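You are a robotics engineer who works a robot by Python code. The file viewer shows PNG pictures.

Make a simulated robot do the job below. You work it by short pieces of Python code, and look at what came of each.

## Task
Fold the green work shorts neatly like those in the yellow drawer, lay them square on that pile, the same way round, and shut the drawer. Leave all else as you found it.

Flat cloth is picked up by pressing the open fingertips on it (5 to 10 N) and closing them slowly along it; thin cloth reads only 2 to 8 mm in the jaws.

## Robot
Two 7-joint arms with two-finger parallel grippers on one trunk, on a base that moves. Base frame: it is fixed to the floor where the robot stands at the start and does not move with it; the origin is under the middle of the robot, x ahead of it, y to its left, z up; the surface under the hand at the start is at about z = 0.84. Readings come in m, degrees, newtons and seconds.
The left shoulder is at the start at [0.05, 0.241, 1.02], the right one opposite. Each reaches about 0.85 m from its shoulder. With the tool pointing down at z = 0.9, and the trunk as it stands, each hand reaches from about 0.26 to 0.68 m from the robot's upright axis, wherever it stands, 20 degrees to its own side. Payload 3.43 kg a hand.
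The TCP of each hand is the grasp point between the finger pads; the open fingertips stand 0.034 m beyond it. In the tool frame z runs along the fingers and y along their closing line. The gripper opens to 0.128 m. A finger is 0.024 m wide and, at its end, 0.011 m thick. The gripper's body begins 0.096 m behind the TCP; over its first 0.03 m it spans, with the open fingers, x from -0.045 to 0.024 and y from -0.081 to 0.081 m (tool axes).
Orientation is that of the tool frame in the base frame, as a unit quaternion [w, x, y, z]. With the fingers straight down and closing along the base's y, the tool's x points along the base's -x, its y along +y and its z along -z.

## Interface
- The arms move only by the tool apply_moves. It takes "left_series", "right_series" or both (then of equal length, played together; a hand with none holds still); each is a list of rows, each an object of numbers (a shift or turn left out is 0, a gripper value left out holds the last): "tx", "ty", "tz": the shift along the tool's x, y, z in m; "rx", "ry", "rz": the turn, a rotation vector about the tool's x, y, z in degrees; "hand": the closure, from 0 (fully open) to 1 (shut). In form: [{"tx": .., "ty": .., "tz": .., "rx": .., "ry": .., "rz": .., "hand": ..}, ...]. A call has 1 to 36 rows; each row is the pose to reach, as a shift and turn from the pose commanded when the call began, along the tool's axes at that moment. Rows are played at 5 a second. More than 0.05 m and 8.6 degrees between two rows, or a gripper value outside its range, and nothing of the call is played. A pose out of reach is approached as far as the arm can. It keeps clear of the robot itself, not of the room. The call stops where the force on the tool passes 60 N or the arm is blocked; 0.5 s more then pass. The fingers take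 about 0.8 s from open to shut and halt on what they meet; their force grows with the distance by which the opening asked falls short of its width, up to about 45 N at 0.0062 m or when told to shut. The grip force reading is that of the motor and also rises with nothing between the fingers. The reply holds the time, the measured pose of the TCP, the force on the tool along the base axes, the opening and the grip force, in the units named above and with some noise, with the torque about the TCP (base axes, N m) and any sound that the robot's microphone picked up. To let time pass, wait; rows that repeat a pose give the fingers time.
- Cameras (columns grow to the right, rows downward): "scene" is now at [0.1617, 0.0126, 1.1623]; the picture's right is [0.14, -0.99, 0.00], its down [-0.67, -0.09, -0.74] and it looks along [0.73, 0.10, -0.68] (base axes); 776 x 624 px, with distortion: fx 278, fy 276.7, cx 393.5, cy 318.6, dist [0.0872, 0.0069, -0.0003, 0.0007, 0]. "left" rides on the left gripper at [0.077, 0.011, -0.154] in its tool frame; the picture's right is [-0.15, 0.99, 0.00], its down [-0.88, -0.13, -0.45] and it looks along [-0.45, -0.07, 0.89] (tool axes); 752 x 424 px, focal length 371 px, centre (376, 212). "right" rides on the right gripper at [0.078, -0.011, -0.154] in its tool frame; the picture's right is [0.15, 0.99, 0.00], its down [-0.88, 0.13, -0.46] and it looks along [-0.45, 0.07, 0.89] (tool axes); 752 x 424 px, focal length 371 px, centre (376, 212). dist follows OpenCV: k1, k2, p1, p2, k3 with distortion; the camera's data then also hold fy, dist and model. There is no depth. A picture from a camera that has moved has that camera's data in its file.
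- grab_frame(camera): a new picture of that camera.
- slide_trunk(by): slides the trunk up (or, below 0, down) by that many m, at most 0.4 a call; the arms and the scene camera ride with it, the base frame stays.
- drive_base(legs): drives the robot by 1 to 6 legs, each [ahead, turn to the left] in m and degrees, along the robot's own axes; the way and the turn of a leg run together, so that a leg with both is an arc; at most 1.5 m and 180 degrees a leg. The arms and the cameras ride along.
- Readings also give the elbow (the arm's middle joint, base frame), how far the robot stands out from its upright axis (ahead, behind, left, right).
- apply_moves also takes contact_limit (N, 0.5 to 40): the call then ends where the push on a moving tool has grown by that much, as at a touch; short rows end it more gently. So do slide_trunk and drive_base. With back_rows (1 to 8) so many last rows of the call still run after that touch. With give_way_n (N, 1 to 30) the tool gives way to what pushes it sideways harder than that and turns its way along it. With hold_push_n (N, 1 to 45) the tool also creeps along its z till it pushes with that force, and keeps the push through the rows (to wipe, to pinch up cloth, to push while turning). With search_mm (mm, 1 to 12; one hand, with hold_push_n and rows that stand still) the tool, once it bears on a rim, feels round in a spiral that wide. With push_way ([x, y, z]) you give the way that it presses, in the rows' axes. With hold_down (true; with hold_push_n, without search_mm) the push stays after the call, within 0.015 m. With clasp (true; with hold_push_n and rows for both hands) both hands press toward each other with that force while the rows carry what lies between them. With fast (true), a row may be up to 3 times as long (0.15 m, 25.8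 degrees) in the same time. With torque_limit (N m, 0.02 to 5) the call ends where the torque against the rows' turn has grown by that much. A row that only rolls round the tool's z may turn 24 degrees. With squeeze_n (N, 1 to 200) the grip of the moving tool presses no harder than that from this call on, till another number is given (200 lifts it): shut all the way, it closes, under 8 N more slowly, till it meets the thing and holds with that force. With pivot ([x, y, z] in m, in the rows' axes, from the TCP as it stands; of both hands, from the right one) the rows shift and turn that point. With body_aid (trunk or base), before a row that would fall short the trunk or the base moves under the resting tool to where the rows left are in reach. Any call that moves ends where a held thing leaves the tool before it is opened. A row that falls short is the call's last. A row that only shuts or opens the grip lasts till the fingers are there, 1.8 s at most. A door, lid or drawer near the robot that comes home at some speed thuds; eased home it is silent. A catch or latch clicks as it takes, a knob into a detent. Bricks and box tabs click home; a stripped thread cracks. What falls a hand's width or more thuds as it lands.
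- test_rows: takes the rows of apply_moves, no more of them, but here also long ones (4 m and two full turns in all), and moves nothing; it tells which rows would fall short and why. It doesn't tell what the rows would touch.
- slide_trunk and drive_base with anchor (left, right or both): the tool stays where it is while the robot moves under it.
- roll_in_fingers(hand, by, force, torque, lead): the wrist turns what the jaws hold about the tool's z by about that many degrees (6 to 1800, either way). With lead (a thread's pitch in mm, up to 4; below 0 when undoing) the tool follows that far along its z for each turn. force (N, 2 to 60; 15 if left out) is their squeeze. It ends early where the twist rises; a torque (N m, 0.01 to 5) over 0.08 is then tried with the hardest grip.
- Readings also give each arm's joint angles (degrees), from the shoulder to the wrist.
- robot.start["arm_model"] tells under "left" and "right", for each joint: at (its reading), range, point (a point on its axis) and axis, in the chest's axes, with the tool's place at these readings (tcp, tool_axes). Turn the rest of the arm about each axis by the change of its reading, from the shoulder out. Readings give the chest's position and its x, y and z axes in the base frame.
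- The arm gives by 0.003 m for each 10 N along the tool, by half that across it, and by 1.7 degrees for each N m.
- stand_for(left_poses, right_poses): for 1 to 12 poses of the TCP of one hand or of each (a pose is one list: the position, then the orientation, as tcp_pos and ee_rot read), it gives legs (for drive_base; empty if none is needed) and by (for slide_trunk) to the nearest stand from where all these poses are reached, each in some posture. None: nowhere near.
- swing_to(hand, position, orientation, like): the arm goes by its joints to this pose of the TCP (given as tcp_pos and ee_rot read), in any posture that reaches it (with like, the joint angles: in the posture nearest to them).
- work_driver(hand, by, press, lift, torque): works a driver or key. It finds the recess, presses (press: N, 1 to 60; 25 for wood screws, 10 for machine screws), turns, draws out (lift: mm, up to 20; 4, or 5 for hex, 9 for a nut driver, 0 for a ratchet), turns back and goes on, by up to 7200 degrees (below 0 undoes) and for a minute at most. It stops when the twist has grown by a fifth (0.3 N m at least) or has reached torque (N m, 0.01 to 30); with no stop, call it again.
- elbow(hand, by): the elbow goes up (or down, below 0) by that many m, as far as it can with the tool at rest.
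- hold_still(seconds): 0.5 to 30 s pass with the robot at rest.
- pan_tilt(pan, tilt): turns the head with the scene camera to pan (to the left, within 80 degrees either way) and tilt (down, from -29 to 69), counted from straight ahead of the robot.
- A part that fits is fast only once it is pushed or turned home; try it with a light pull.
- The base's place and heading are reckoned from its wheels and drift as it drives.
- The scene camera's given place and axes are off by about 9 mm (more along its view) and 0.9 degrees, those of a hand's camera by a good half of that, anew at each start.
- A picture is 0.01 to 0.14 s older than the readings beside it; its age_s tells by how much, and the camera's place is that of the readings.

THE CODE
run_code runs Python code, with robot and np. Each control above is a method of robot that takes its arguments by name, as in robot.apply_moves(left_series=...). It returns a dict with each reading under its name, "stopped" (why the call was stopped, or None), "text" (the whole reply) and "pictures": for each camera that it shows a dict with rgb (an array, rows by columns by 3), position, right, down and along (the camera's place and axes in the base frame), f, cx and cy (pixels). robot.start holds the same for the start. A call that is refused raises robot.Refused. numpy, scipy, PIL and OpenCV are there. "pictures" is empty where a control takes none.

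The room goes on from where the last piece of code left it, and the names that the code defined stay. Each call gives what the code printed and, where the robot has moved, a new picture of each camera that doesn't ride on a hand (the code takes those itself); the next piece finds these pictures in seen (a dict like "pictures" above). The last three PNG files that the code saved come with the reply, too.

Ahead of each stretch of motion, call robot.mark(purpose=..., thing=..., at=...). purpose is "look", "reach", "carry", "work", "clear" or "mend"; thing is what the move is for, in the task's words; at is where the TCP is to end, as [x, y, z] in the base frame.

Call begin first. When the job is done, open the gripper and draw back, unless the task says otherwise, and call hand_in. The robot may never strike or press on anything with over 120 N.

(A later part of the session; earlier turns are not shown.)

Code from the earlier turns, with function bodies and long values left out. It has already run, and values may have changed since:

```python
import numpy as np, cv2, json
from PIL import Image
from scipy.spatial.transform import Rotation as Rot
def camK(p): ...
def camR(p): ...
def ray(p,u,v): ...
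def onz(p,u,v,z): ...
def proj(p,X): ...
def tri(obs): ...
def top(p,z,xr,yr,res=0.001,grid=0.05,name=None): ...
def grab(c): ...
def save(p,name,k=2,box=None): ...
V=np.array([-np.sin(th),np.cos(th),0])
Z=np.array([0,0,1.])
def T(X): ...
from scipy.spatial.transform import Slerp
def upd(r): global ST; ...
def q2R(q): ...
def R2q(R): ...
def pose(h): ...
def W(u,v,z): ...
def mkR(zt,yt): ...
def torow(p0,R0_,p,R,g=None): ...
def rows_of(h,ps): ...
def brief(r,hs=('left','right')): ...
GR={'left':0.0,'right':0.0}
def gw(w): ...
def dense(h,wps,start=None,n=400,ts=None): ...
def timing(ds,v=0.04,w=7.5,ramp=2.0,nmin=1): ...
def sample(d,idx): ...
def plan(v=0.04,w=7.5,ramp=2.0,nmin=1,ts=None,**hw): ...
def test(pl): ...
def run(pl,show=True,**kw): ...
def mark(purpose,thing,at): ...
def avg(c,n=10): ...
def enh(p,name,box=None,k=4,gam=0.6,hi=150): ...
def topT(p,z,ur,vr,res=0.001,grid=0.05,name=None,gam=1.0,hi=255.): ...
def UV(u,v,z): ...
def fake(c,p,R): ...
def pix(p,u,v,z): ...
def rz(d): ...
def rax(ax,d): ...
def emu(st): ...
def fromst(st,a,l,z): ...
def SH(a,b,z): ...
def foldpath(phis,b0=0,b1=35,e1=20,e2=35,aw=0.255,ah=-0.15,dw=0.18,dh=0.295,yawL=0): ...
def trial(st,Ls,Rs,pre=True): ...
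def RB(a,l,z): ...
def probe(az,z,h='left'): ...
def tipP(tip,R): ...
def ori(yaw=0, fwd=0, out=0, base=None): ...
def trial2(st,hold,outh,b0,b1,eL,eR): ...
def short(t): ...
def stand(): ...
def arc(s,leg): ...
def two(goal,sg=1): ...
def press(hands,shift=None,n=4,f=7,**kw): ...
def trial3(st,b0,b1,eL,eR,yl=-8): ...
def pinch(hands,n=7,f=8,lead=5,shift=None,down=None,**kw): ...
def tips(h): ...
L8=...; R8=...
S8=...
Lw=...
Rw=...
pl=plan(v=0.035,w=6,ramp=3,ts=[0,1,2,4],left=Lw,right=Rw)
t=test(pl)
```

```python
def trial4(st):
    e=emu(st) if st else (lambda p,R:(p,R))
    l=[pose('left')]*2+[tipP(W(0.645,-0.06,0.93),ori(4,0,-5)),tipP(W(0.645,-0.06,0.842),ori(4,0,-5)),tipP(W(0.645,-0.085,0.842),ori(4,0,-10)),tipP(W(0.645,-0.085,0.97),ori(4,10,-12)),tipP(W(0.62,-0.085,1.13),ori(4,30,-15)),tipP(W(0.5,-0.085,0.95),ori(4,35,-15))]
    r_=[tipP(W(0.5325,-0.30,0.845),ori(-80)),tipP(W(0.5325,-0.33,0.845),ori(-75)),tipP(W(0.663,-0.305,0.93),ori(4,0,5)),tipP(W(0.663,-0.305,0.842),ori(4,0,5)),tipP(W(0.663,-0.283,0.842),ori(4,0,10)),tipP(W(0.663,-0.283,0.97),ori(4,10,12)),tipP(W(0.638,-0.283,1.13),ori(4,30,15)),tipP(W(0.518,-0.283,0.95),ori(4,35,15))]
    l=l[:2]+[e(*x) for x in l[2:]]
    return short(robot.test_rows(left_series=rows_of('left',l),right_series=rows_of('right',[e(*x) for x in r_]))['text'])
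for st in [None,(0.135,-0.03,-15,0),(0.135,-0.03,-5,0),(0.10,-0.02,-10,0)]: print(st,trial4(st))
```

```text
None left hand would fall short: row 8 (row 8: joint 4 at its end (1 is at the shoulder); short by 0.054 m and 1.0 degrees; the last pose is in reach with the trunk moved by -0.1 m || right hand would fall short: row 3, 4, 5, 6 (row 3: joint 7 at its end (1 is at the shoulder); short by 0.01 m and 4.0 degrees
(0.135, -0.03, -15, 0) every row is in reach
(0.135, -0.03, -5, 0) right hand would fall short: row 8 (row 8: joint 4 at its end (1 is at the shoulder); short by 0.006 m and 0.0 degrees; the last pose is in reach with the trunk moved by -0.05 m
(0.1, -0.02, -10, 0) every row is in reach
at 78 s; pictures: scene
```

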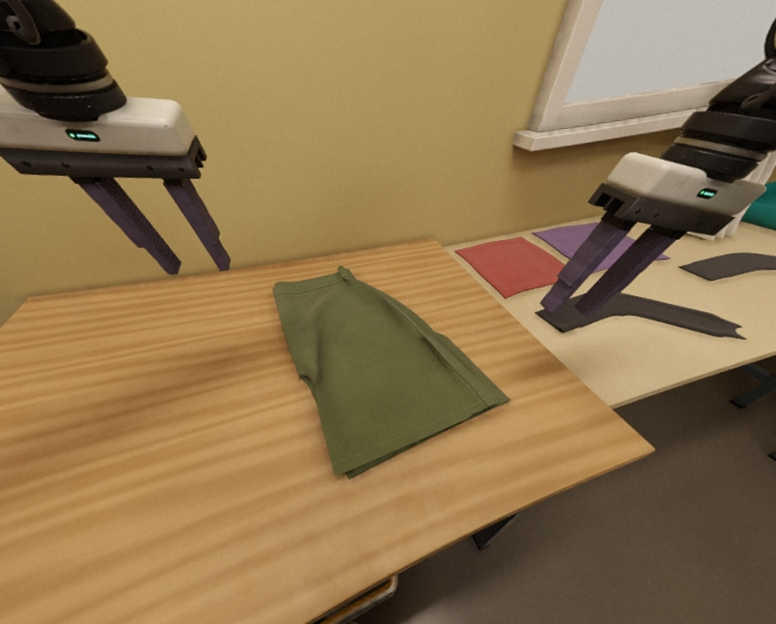

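```python
mark('reach','green work shorts, rolled side seam',W(0.5325,-0.30,0.878))
r=upd(robot.drive_base(legs=[[0.0,16.0]])); brief(r); print(stand())
S10=avg('scene',4); R10=avg('right',4)
a=topT(S10,0.846,(0.38,1.0),(-0.43,0.03),0.0006,gam=0.9,hi=200); b=topT(R10,0.846,(0.38,1.0),(-0.43,0.03),0.0006,gam=0.8,hi=170)
Image.fromarray(np.hstack([a,b])).save('c.png'); enh(R10,'r.png',None,2,0.8,180)
```

```text
t 79.2 stopped None base [0.1336, -0.0042, -1.8] chest z 1.1208
  left T [0.658  0.1725 1.0727] F [0.2, -0.3, 0.9] w 0.0483 gf 0.0 q [134.0, 56.6, -113.3, 100.5, -73.6, 94.8, -120.3] el [0.4327 0.3989 1.244 ]
  right T [ 0.5786 -0.3387  1.0326] F [0.5, -2.5, 1.7] w 0.0503 gf 0.0 q [93.5, 37.6, -69.1, 78.7, -77.2, 107.2, -153.3] el [ 0.332  -0.5086  1.144 ]
[  0.1299  -0.0314 -13.6   ]
at 79 s; pictures: scene, c.png, r.png
```

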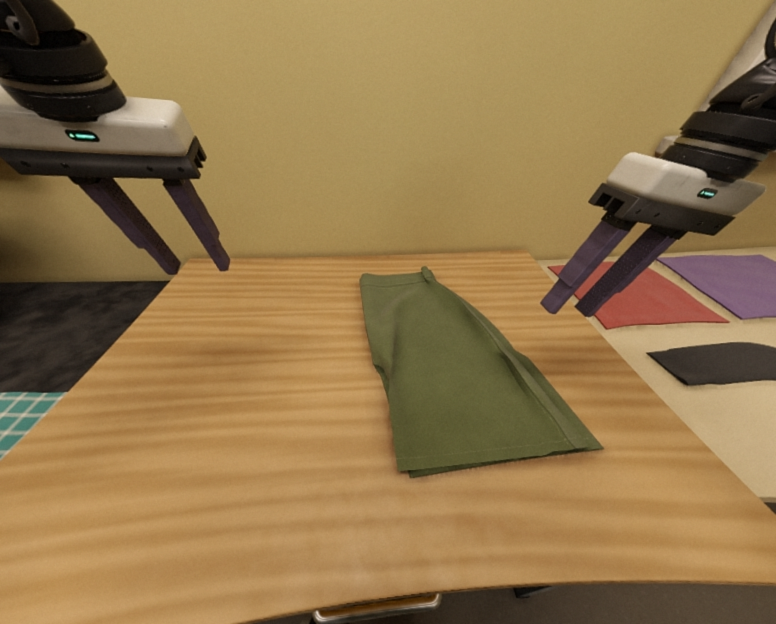

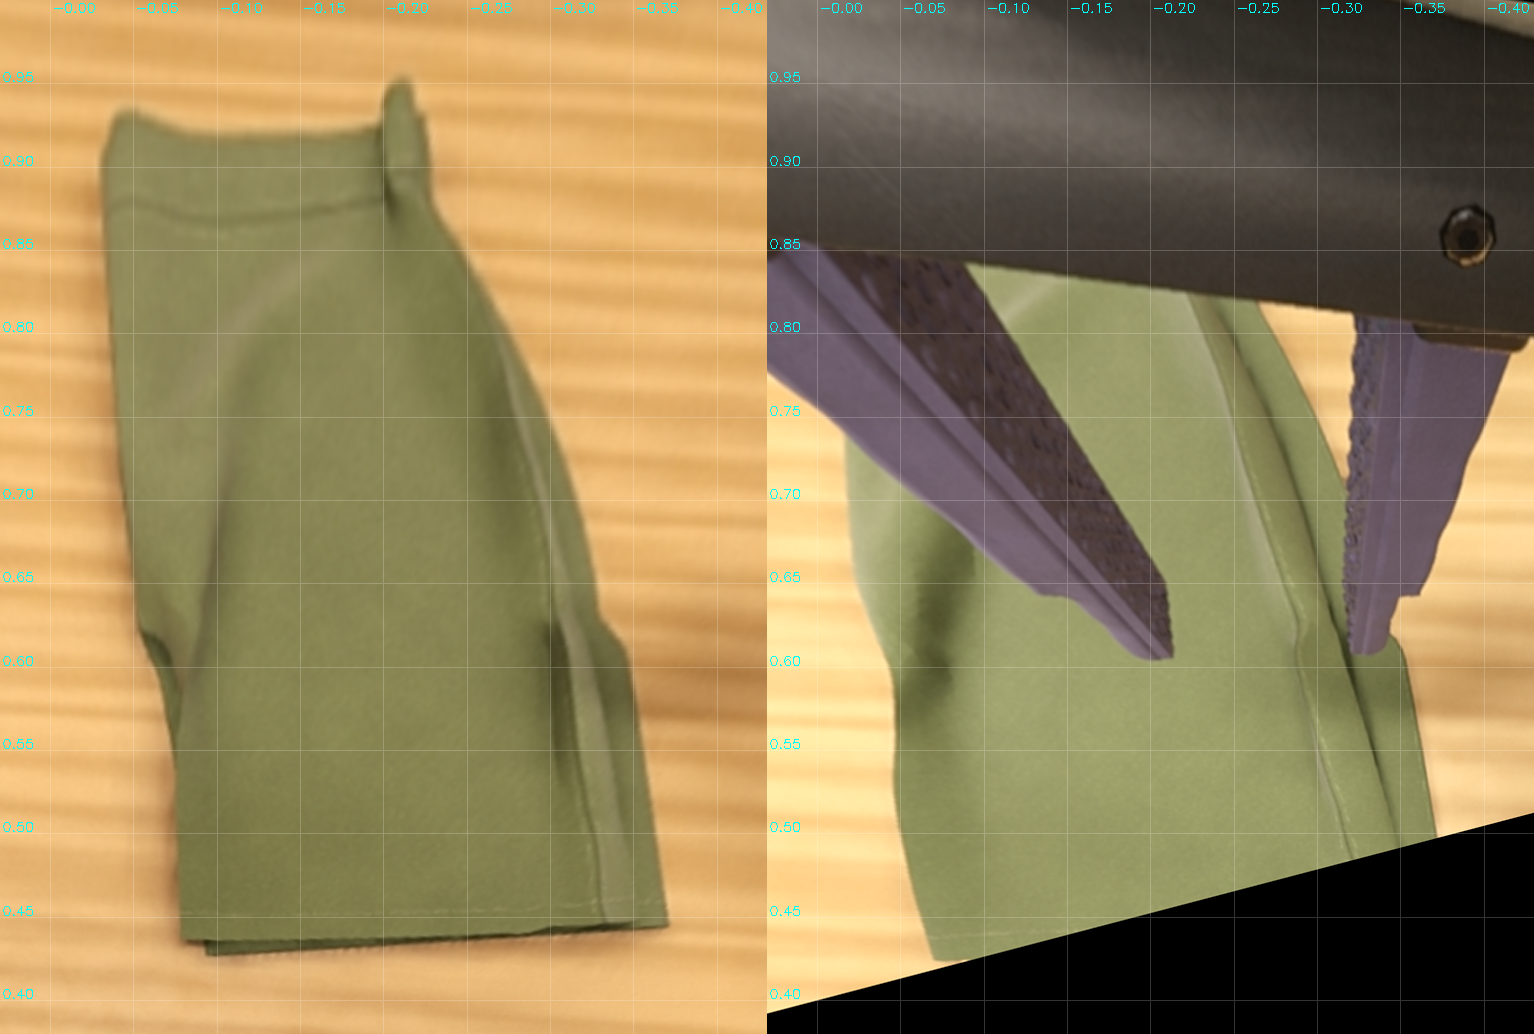

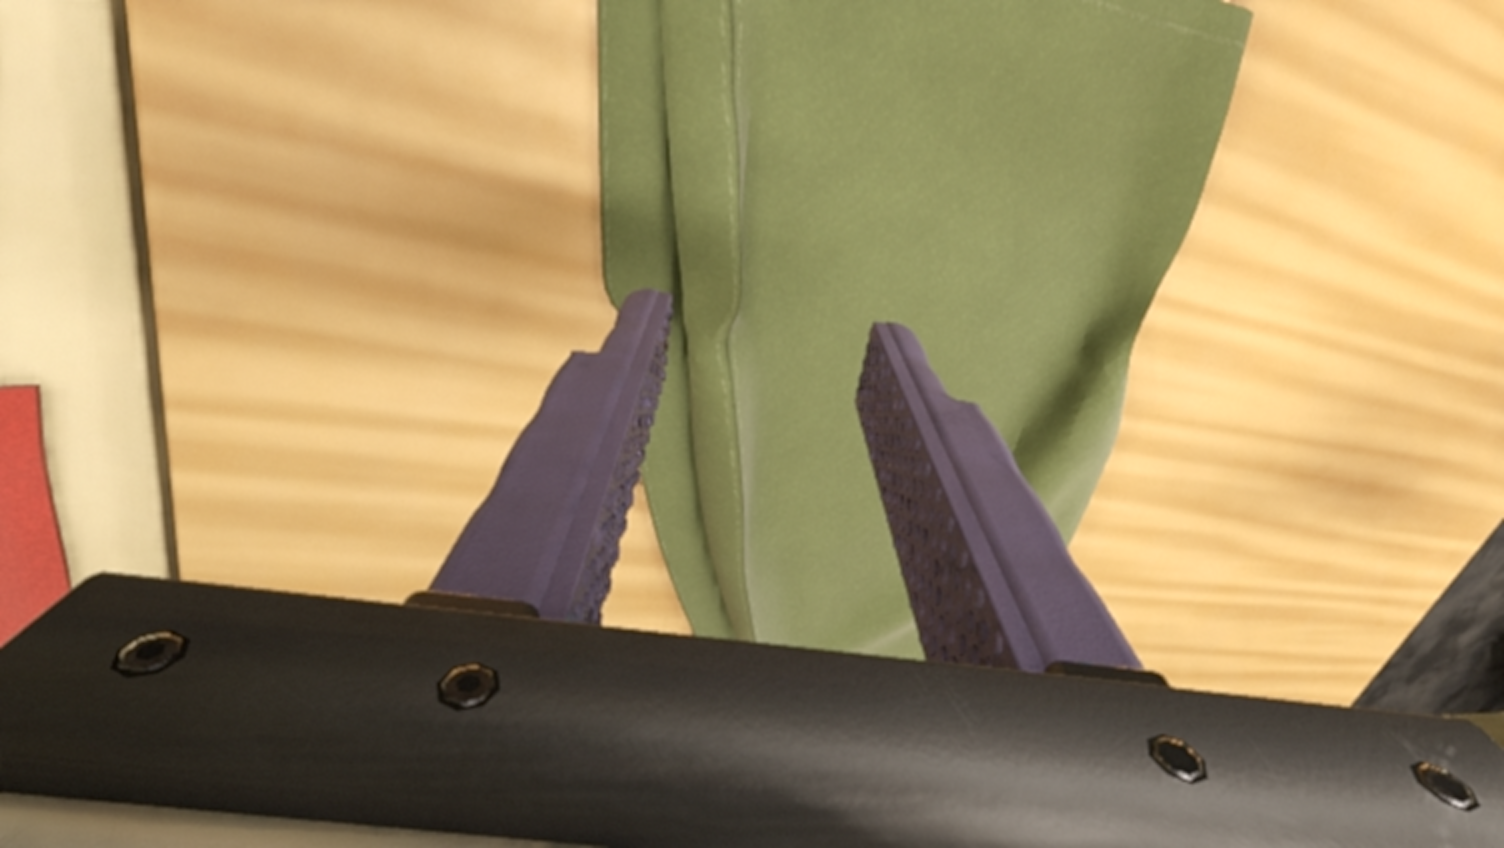

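```python
s0=tipP(W(0.5325,-0.291,0.8455),ori(-76.3)); s1=tipP(W(0.5325,-0.3275,0.8455),ori(-73.1))
pl=plan(right=[tipP(W(0.535,-0.293,0.895),ori(-70))+(gw(0.107),),s0+(gw(0.107),)])
t=test(pl);print(t)
if 'every row' in t:
    mark('reach','green work shorts, rolled side seam',s0[0])
    r=run(pl)
    Ra=grab('right')
    mark('work','green work shorts, rolled side seam',s1[0])
    p,R=pose('right')
    sl=Slerp([0,1],Rot.concatenate([s0[1],s1[1]]))
    ps=[(s0[0]+(s1[0]-s0[0])*f-0.001*Z,sl(f),GR['right']) for f in (0,0.12,0.33,0.57,0.8,0.95,1.0)]
    r=run({'right':ps},hold_push_n=4)
    Rb=avg('right',2); S11=avg('scene',3)
    Image.fromarray(np.vstack([Ra['rgb'],Rb['rgb']])).resize((1128,1272)).save('r.png')
    topT(S11,0.846,(0.38,1.0),(-0.45,0.03),0.0006,gam=0.9,hi=200,name='c.png')
```

```text
every row is in reach
rows 14
t 82.4 stopped None base [0.1336, -0.0041, -1.8] chest z 1.1182
  right T [ 0.5332 -0.2905  0.88  ] F [1.2, -2.2, 2.9] w 0.1074 gf 0.4 q [86.9, 38.4, -86.5, 103.3, -92.0, 92.4, -52.8] el [ 0.3306 -0.5104  1.106 ]
right joints allow a turn about the tool's z of: [220.0, -120.0]
rows 7
t 84.2 stopped None base [0.1336, -0.0041, -1.8] chest z 1.1181
  right T [ 0.5319 -0.3262  0.8792] F [0.9, 3.2, 3.1] w 0.1074 gf 0.0 q [86.5, 43.8, -86.0, 103.4, -92.1, 91.7, -60.9] el [ 0.3073 -0.529   1.105 ]
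right joints allow a turn about the tool's z of: [230.0, -110.0]
at 84 s; pictures: scene, r.png, c.png
```

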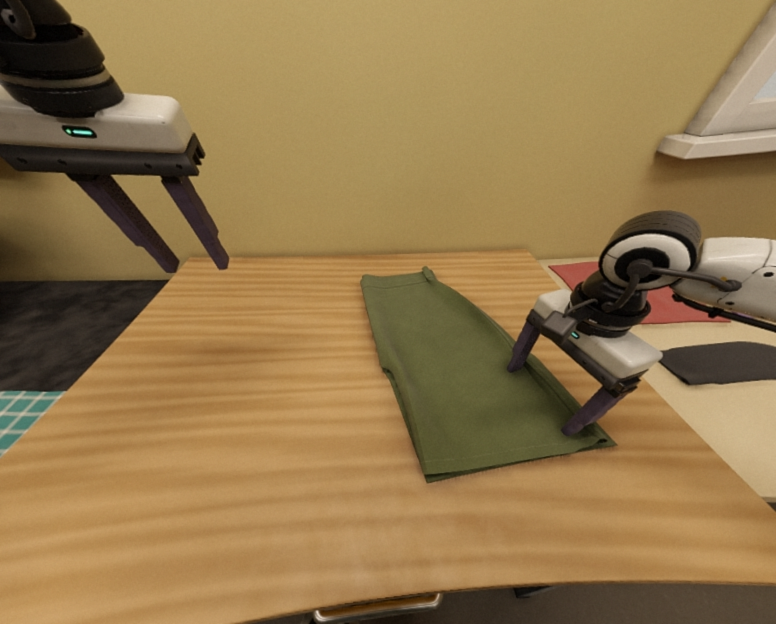

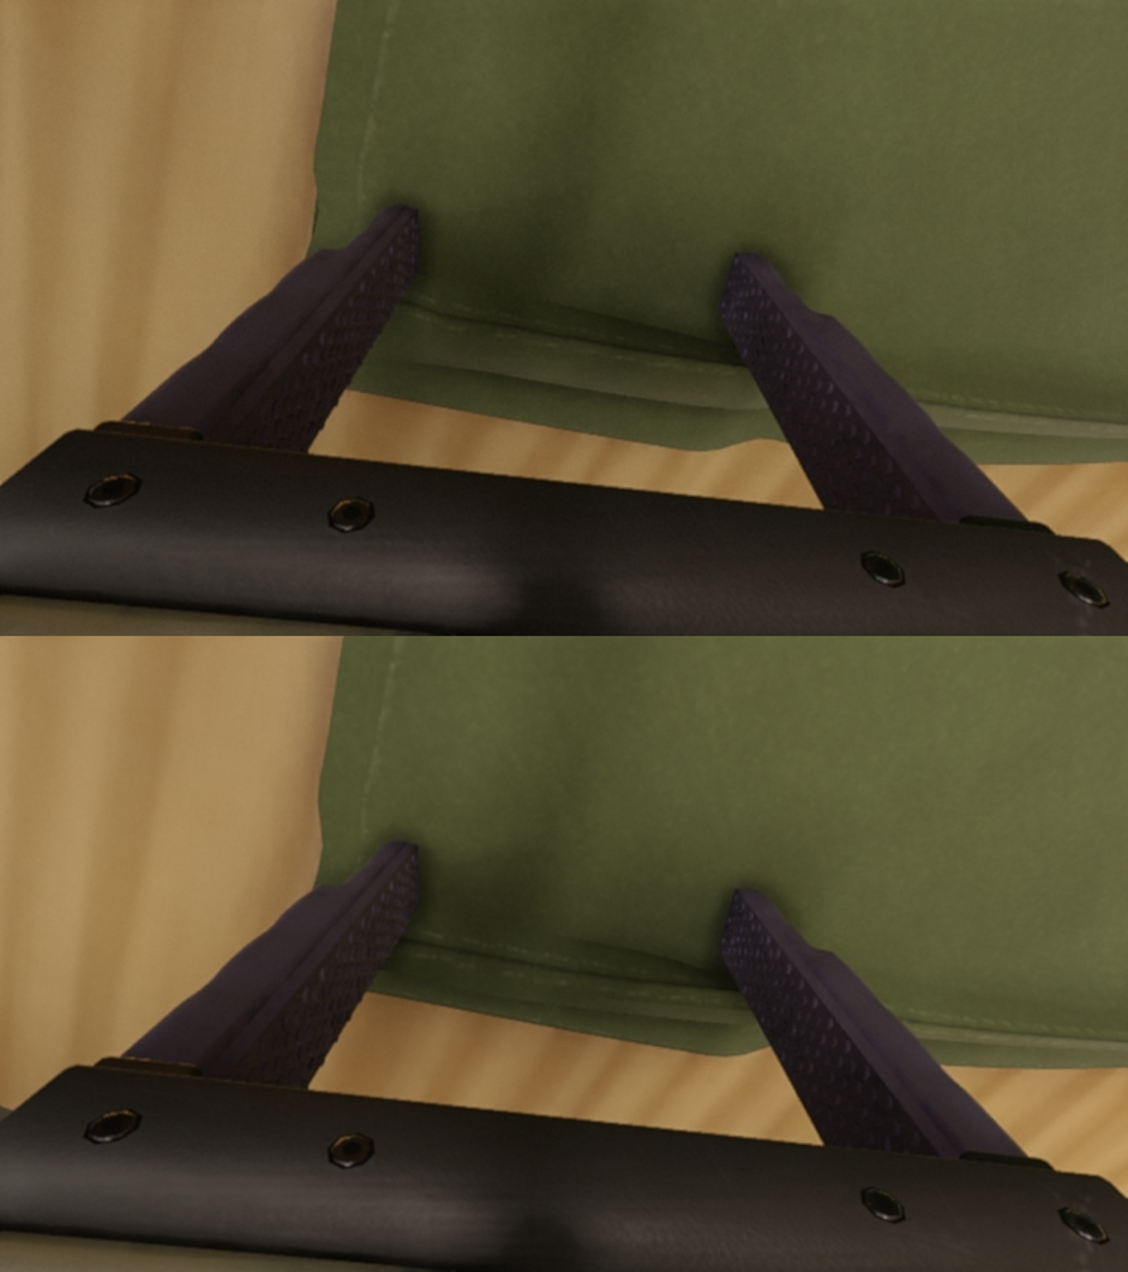

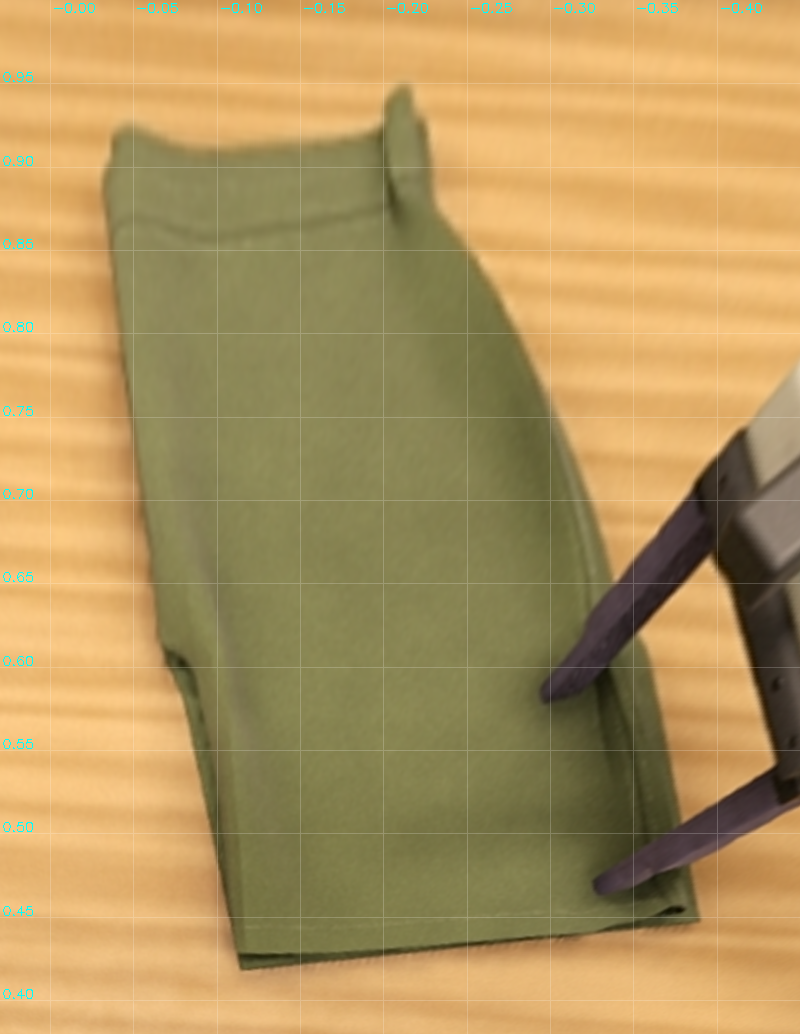

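```python
YA=6.3
Rw=[tipP(W(0.54,-0.328,0.89),ori(-70))+(gw(0.10),),tipP(W(0.655,-0.32,0.935),ori(YA,0,5))+(gw(0.06),)]
Lw=[tipP(W(0.65,0.11,1.02),ori(YA,5,0))+(gw(0.055),),tipP(W(0.628,-0.07,0.935),ori(YA,0,-5))+(gw(0.06),)]
pl=plan(ts=[0,1,5],left=Lw,right=Rw)
t=test(pl);print(t)
if 'every row' in t:
    mark('reach','green work shorts, cross-fold line',Rw[-1][0]-0.09*Z)
    r=run(pl)
    S12=avg('scene',3); R12=avg('right',3); L12=avg('left',3)
    ims=[topT(p_,0.846,(0.38,1.0),(-0.43,0.03),0.0008,gam=0.85,hi=190) for p_ in (L12,S12,R12)]
    Image.fromarray(np.hstack(ims)).save('c.png'); enh(R12,'r.png',None,2,0.8,180); enh(L12,'l.png',None,2,0.9,220)
```

```text
every row is in reach
rows 14
t 87.6 stopped None base [0.1336, -0.0041, -1.8] chest z 1.1208
  left T [ 0.6273 -0.0676  0.9691] F [0.5, 0.6, 1.0] w 0.0593 gf 0.0 q [114.8, 24.1, -109.2, 89.4, -66.4, 77.5, -100.4] el [0.5239 0.2338 1.237 ]
  right T [ 0.6554 -0.3246  0.9675] F [0.2, -1.0, 1.8] w 0.0605 gf 0.0 q [93.8, 23.5, -80.2, 61.8, -87.4, 100.0, -160.8] el [ 0.3821 -0.4496  1.143 ]
left joints allow a turn about the tool's z of: [70.0, -290.0]  |right joints allow a turn about the tool's z of: [330.0, -10.0]
at 88 s; pictures: scene, c.png, r.png, l.png
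```

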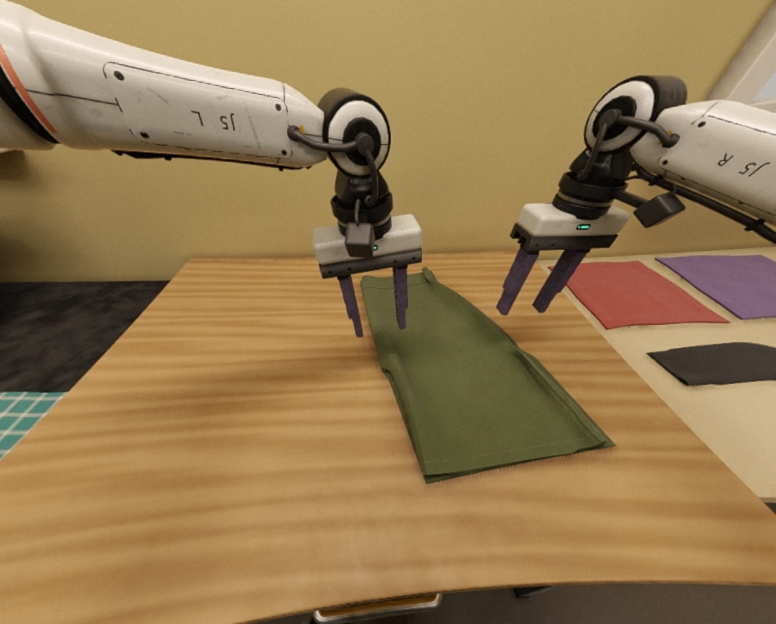

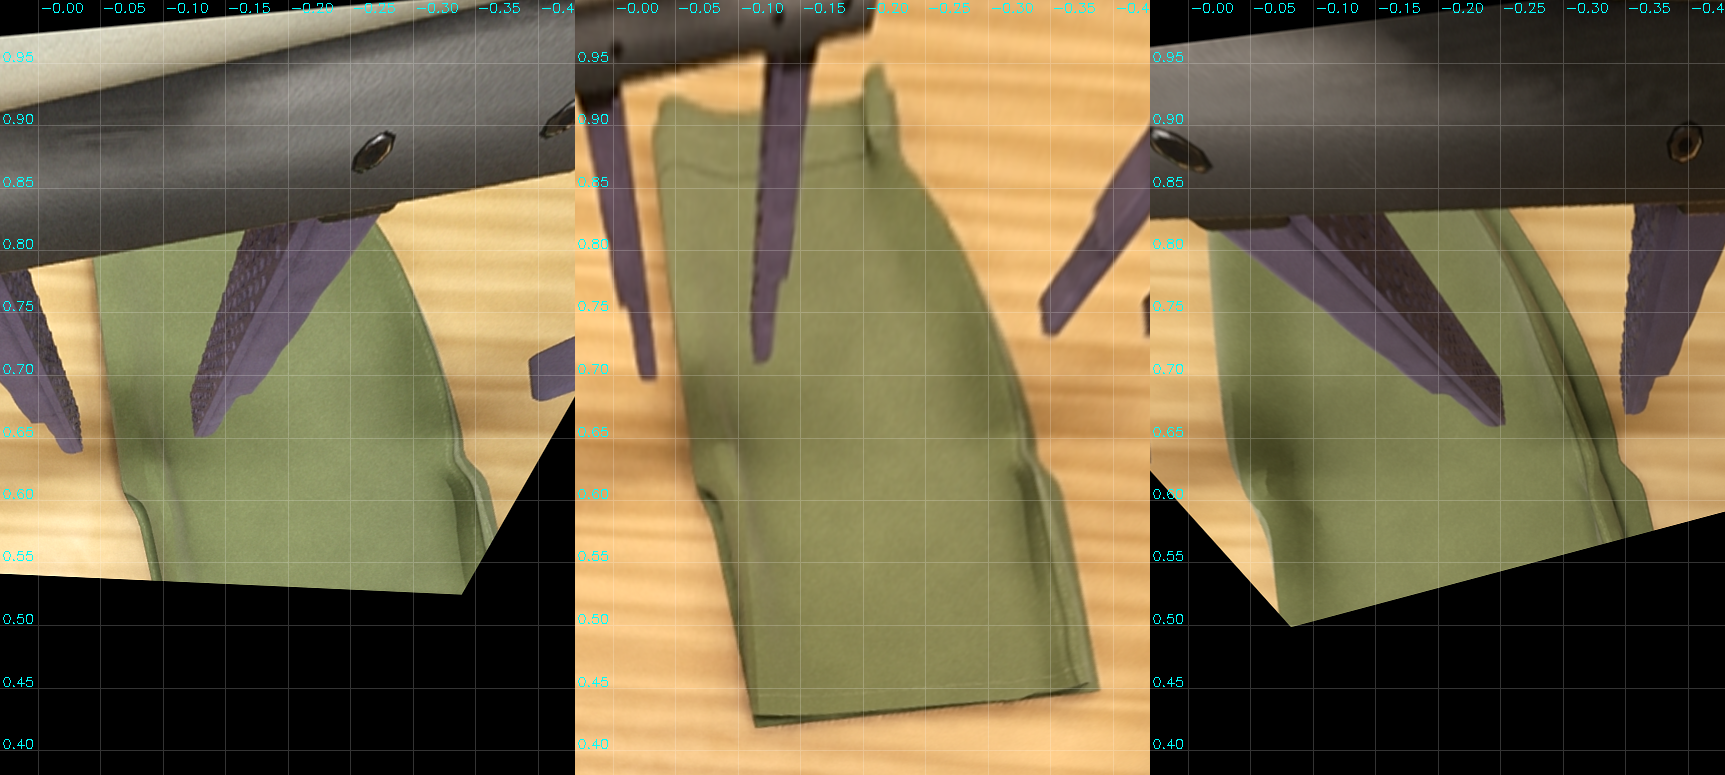

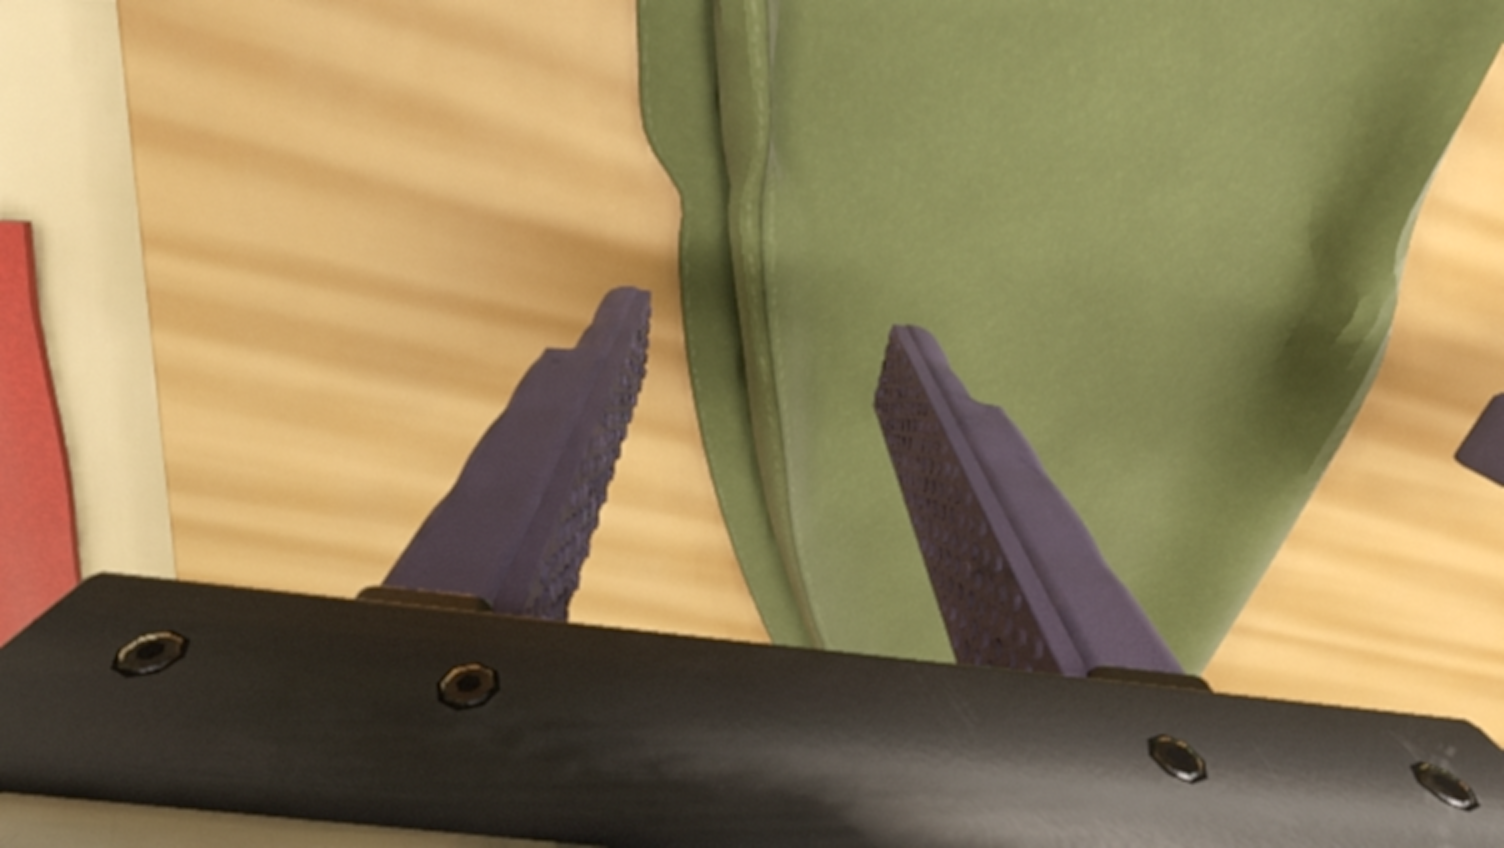

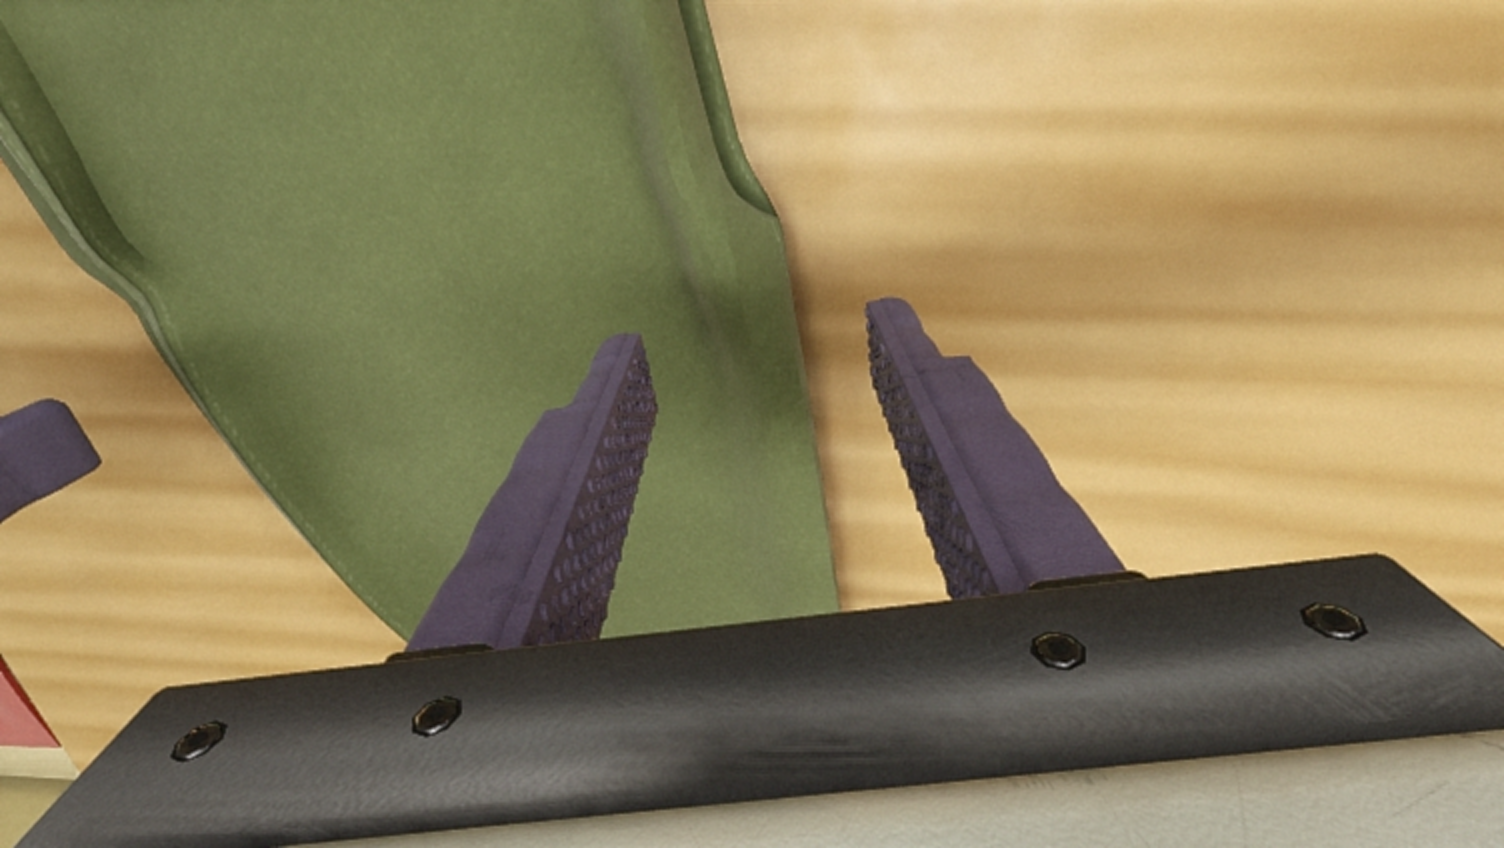

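```python
cL=W(0.6335,-0.076,0); cR=W(0.661,-0.321,0)
Lw=[tipP(cL+0.860*Z,ori(YA,0,-5))+(gw(0.045),)]
Rw=[tipP(cR+0.860*Z,ori(YA+2,0,4.5))+(gw(0.051),)]
pl=plan(v=0.03,left=Lw,right=Rw)
t=test(pl);print(t)
if 'every row' in t:
    r=run(pl)
    R13=avg('right',3); L13=avg('left',3)
    enh(R13,'r.png',(230,30,530,300),3.5,0.8,160); enh(L13,'l.png',(230,30,530,300),3.5,0.9,200)
    Image.fromarray(np.hstack([np.array(Image.open('r.png')),np.array(Image.open('l.png'))])).save('c.png')
    import os; os.remove('r.png'); os.remove('l.png')
```

```text
every row is in reach
rows 5
t 89.1 stopped None base [0.1336, -0.0041, -1.8] chest z 1.1198
  left T [ 0.6337 -0.0733  0.8936] F [0.1, -0.9, 2.5] w 0.0462 gf 0.0 q [108.0, 22.3, -113.5, 89.1, -71.7, 69.7, -99.2] el [0.5357 0.2221 1.203 ]
  right T [ 0.661  -0.3236  0.8934] F [0.3, -2.5, 4.5] w 0.0515 gf 0.1 q [87.2, 23.6, -82.6, 62.5, -90.9, 92.8, -163.1] el [ 0.3831 -0.4498  1.108 ]
left joints allow a turn about the tool's z of: [70.0, -290.0]  |right joints allow a turn about the tool's z of: [330.0, 0.0]
at 89 s; pictures: scene
```

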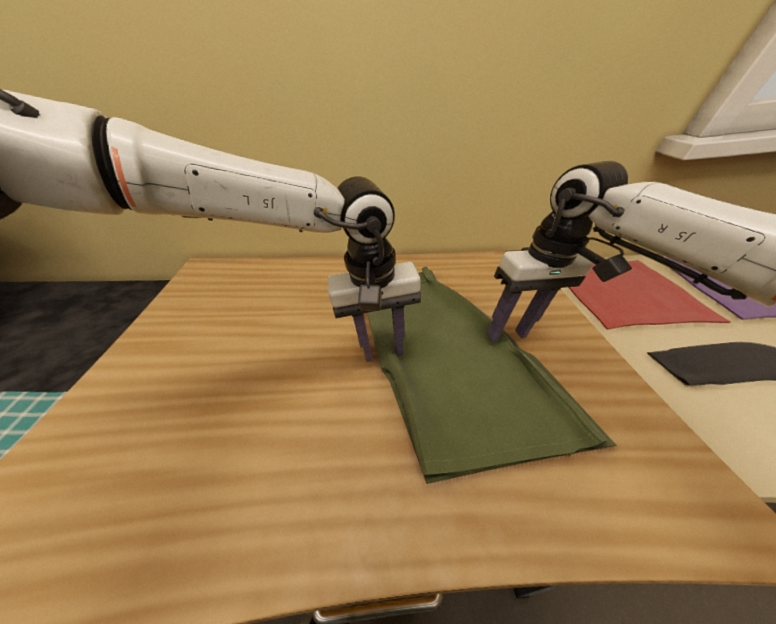

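View /workdir/runs/start0/c.png

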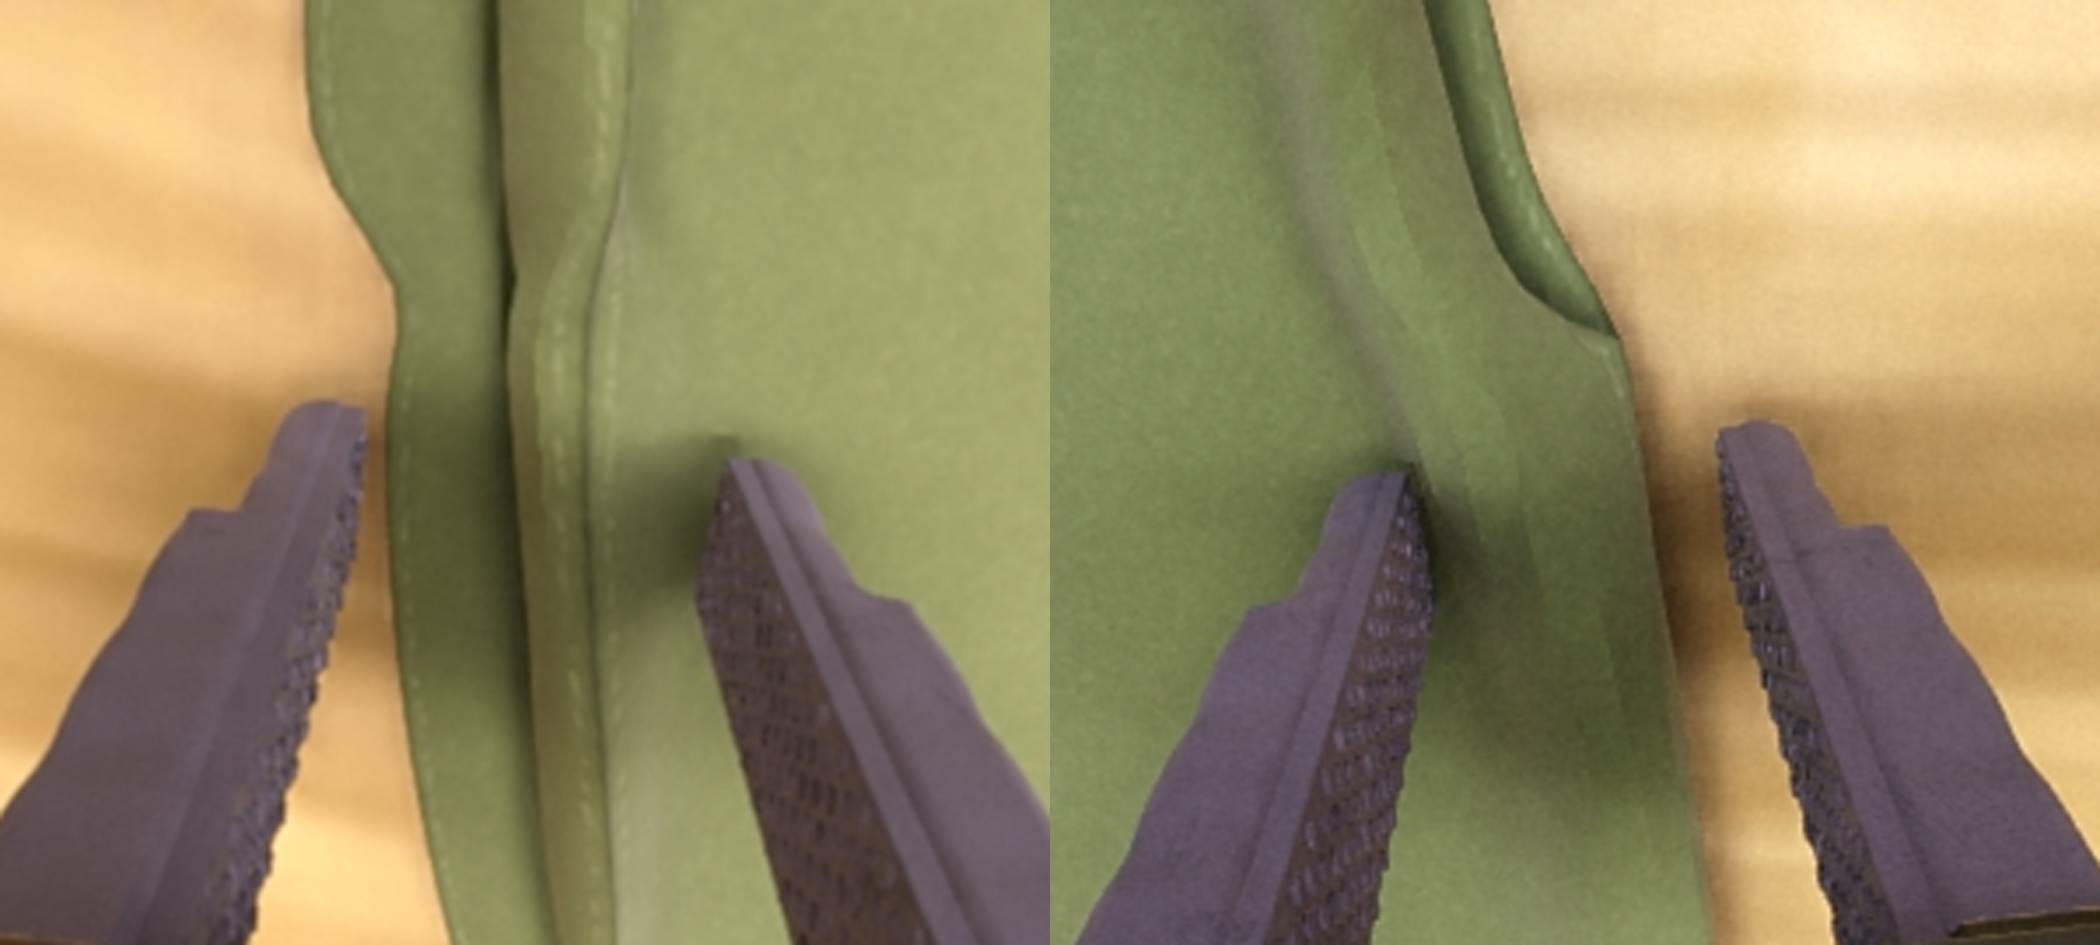

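```python
Bv=rz(YA).apply(V)
def scoop(c,yaw,t0,t1,w0,w1,inward,zc=0.8412,lead=5,n=7):
    ps=[]
    for f in [0.5,0.9,1,1,1,1][:lead]:
        ps.append(tipP(c+(0.860+(zc-0.860)*f)*Z,ori(yaw,0,t0))+(gw(w0),))
    for i in range(n+1):
        f=min(1,(i+1)/n); w=w0*(1-f); d=(w0-max(w,w1))/2
        ps.append(tipP(c+inward*d+zc*Z,ori(yaw,0,t0+(t1-t0)*f))+(gw(w),))
    return ps
cL2=cL-0.002*V; cR2=cR-0.002*V
pl={'left':scoop(cL2,YA,-5,-8,0.045,0.009,-Bv),'right':scoop(cR2,YA+2,4.5,8,0.051,0.009,Bv)}
t=test(pl);print(t)
if 'every row' in t:
    mark('work','green work shorts, cross-fold line',pl['right'][-1][0])
    r=run(pl,hold_push_n=8); print(tips('left'),tips('right'))
    def pair(name='c.png',box=(230,30,530,300),k=3):
        a=avg('right',3); b=avg('left',3); o=[]
        for p_,gam,hi in((a,.8,160),(b,.9,200)):
            x=cv2.resize(p_['f32'][box[1]:box[3],box[0]:box[2]],None,fx=k,fy=k,interpolation=cv2.INTER_CUBIC)
            o.append((np.clip(x/hi,0,1)**gam*255).astype(np.uint8))
        Image.fromarray(np.hstack(o)).save(name); return a,b
    R14,L14=pair(); S14=avg('scene',3); enh(S14,'s.png',(330,250,630,500),5,0.9,200)
```

```text
every row is in reach
rows 13
t 92.4 stopped None base [0.1336, -0.0041, -1.8] chest z 1.1198
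  left T [ 0.6352 -0.0905  0.8777] F [-1.1, 2.5, 8.3] w 0.0105 gf 42.2 q [105.3, 21.9, -113.0, 88.8, -73.9, 65.3, -98.3] el [0.54   0.2182 1.19  ]
  right T [ 0.6595 -0.3067  0.8779] F [1.0, -1.8, 7.2] w 0.0024 gf 43.9 q [84.9, 22.8, -81.8, 61.7, -89.5, 91.1, -163.3] el [ 0.3849 -0.4461  1.097 ]
left joints allow a turn about the tool's z of: [70.0, -290.0]  |right joints allow a turn about the tool's z of: [330.0, 0.0]
[ 0.6359 -0.0954  0.8441] [ 0.6588 -0.3022  0.8442]
at 92 s; pictures: scene, c.png, s.png
```

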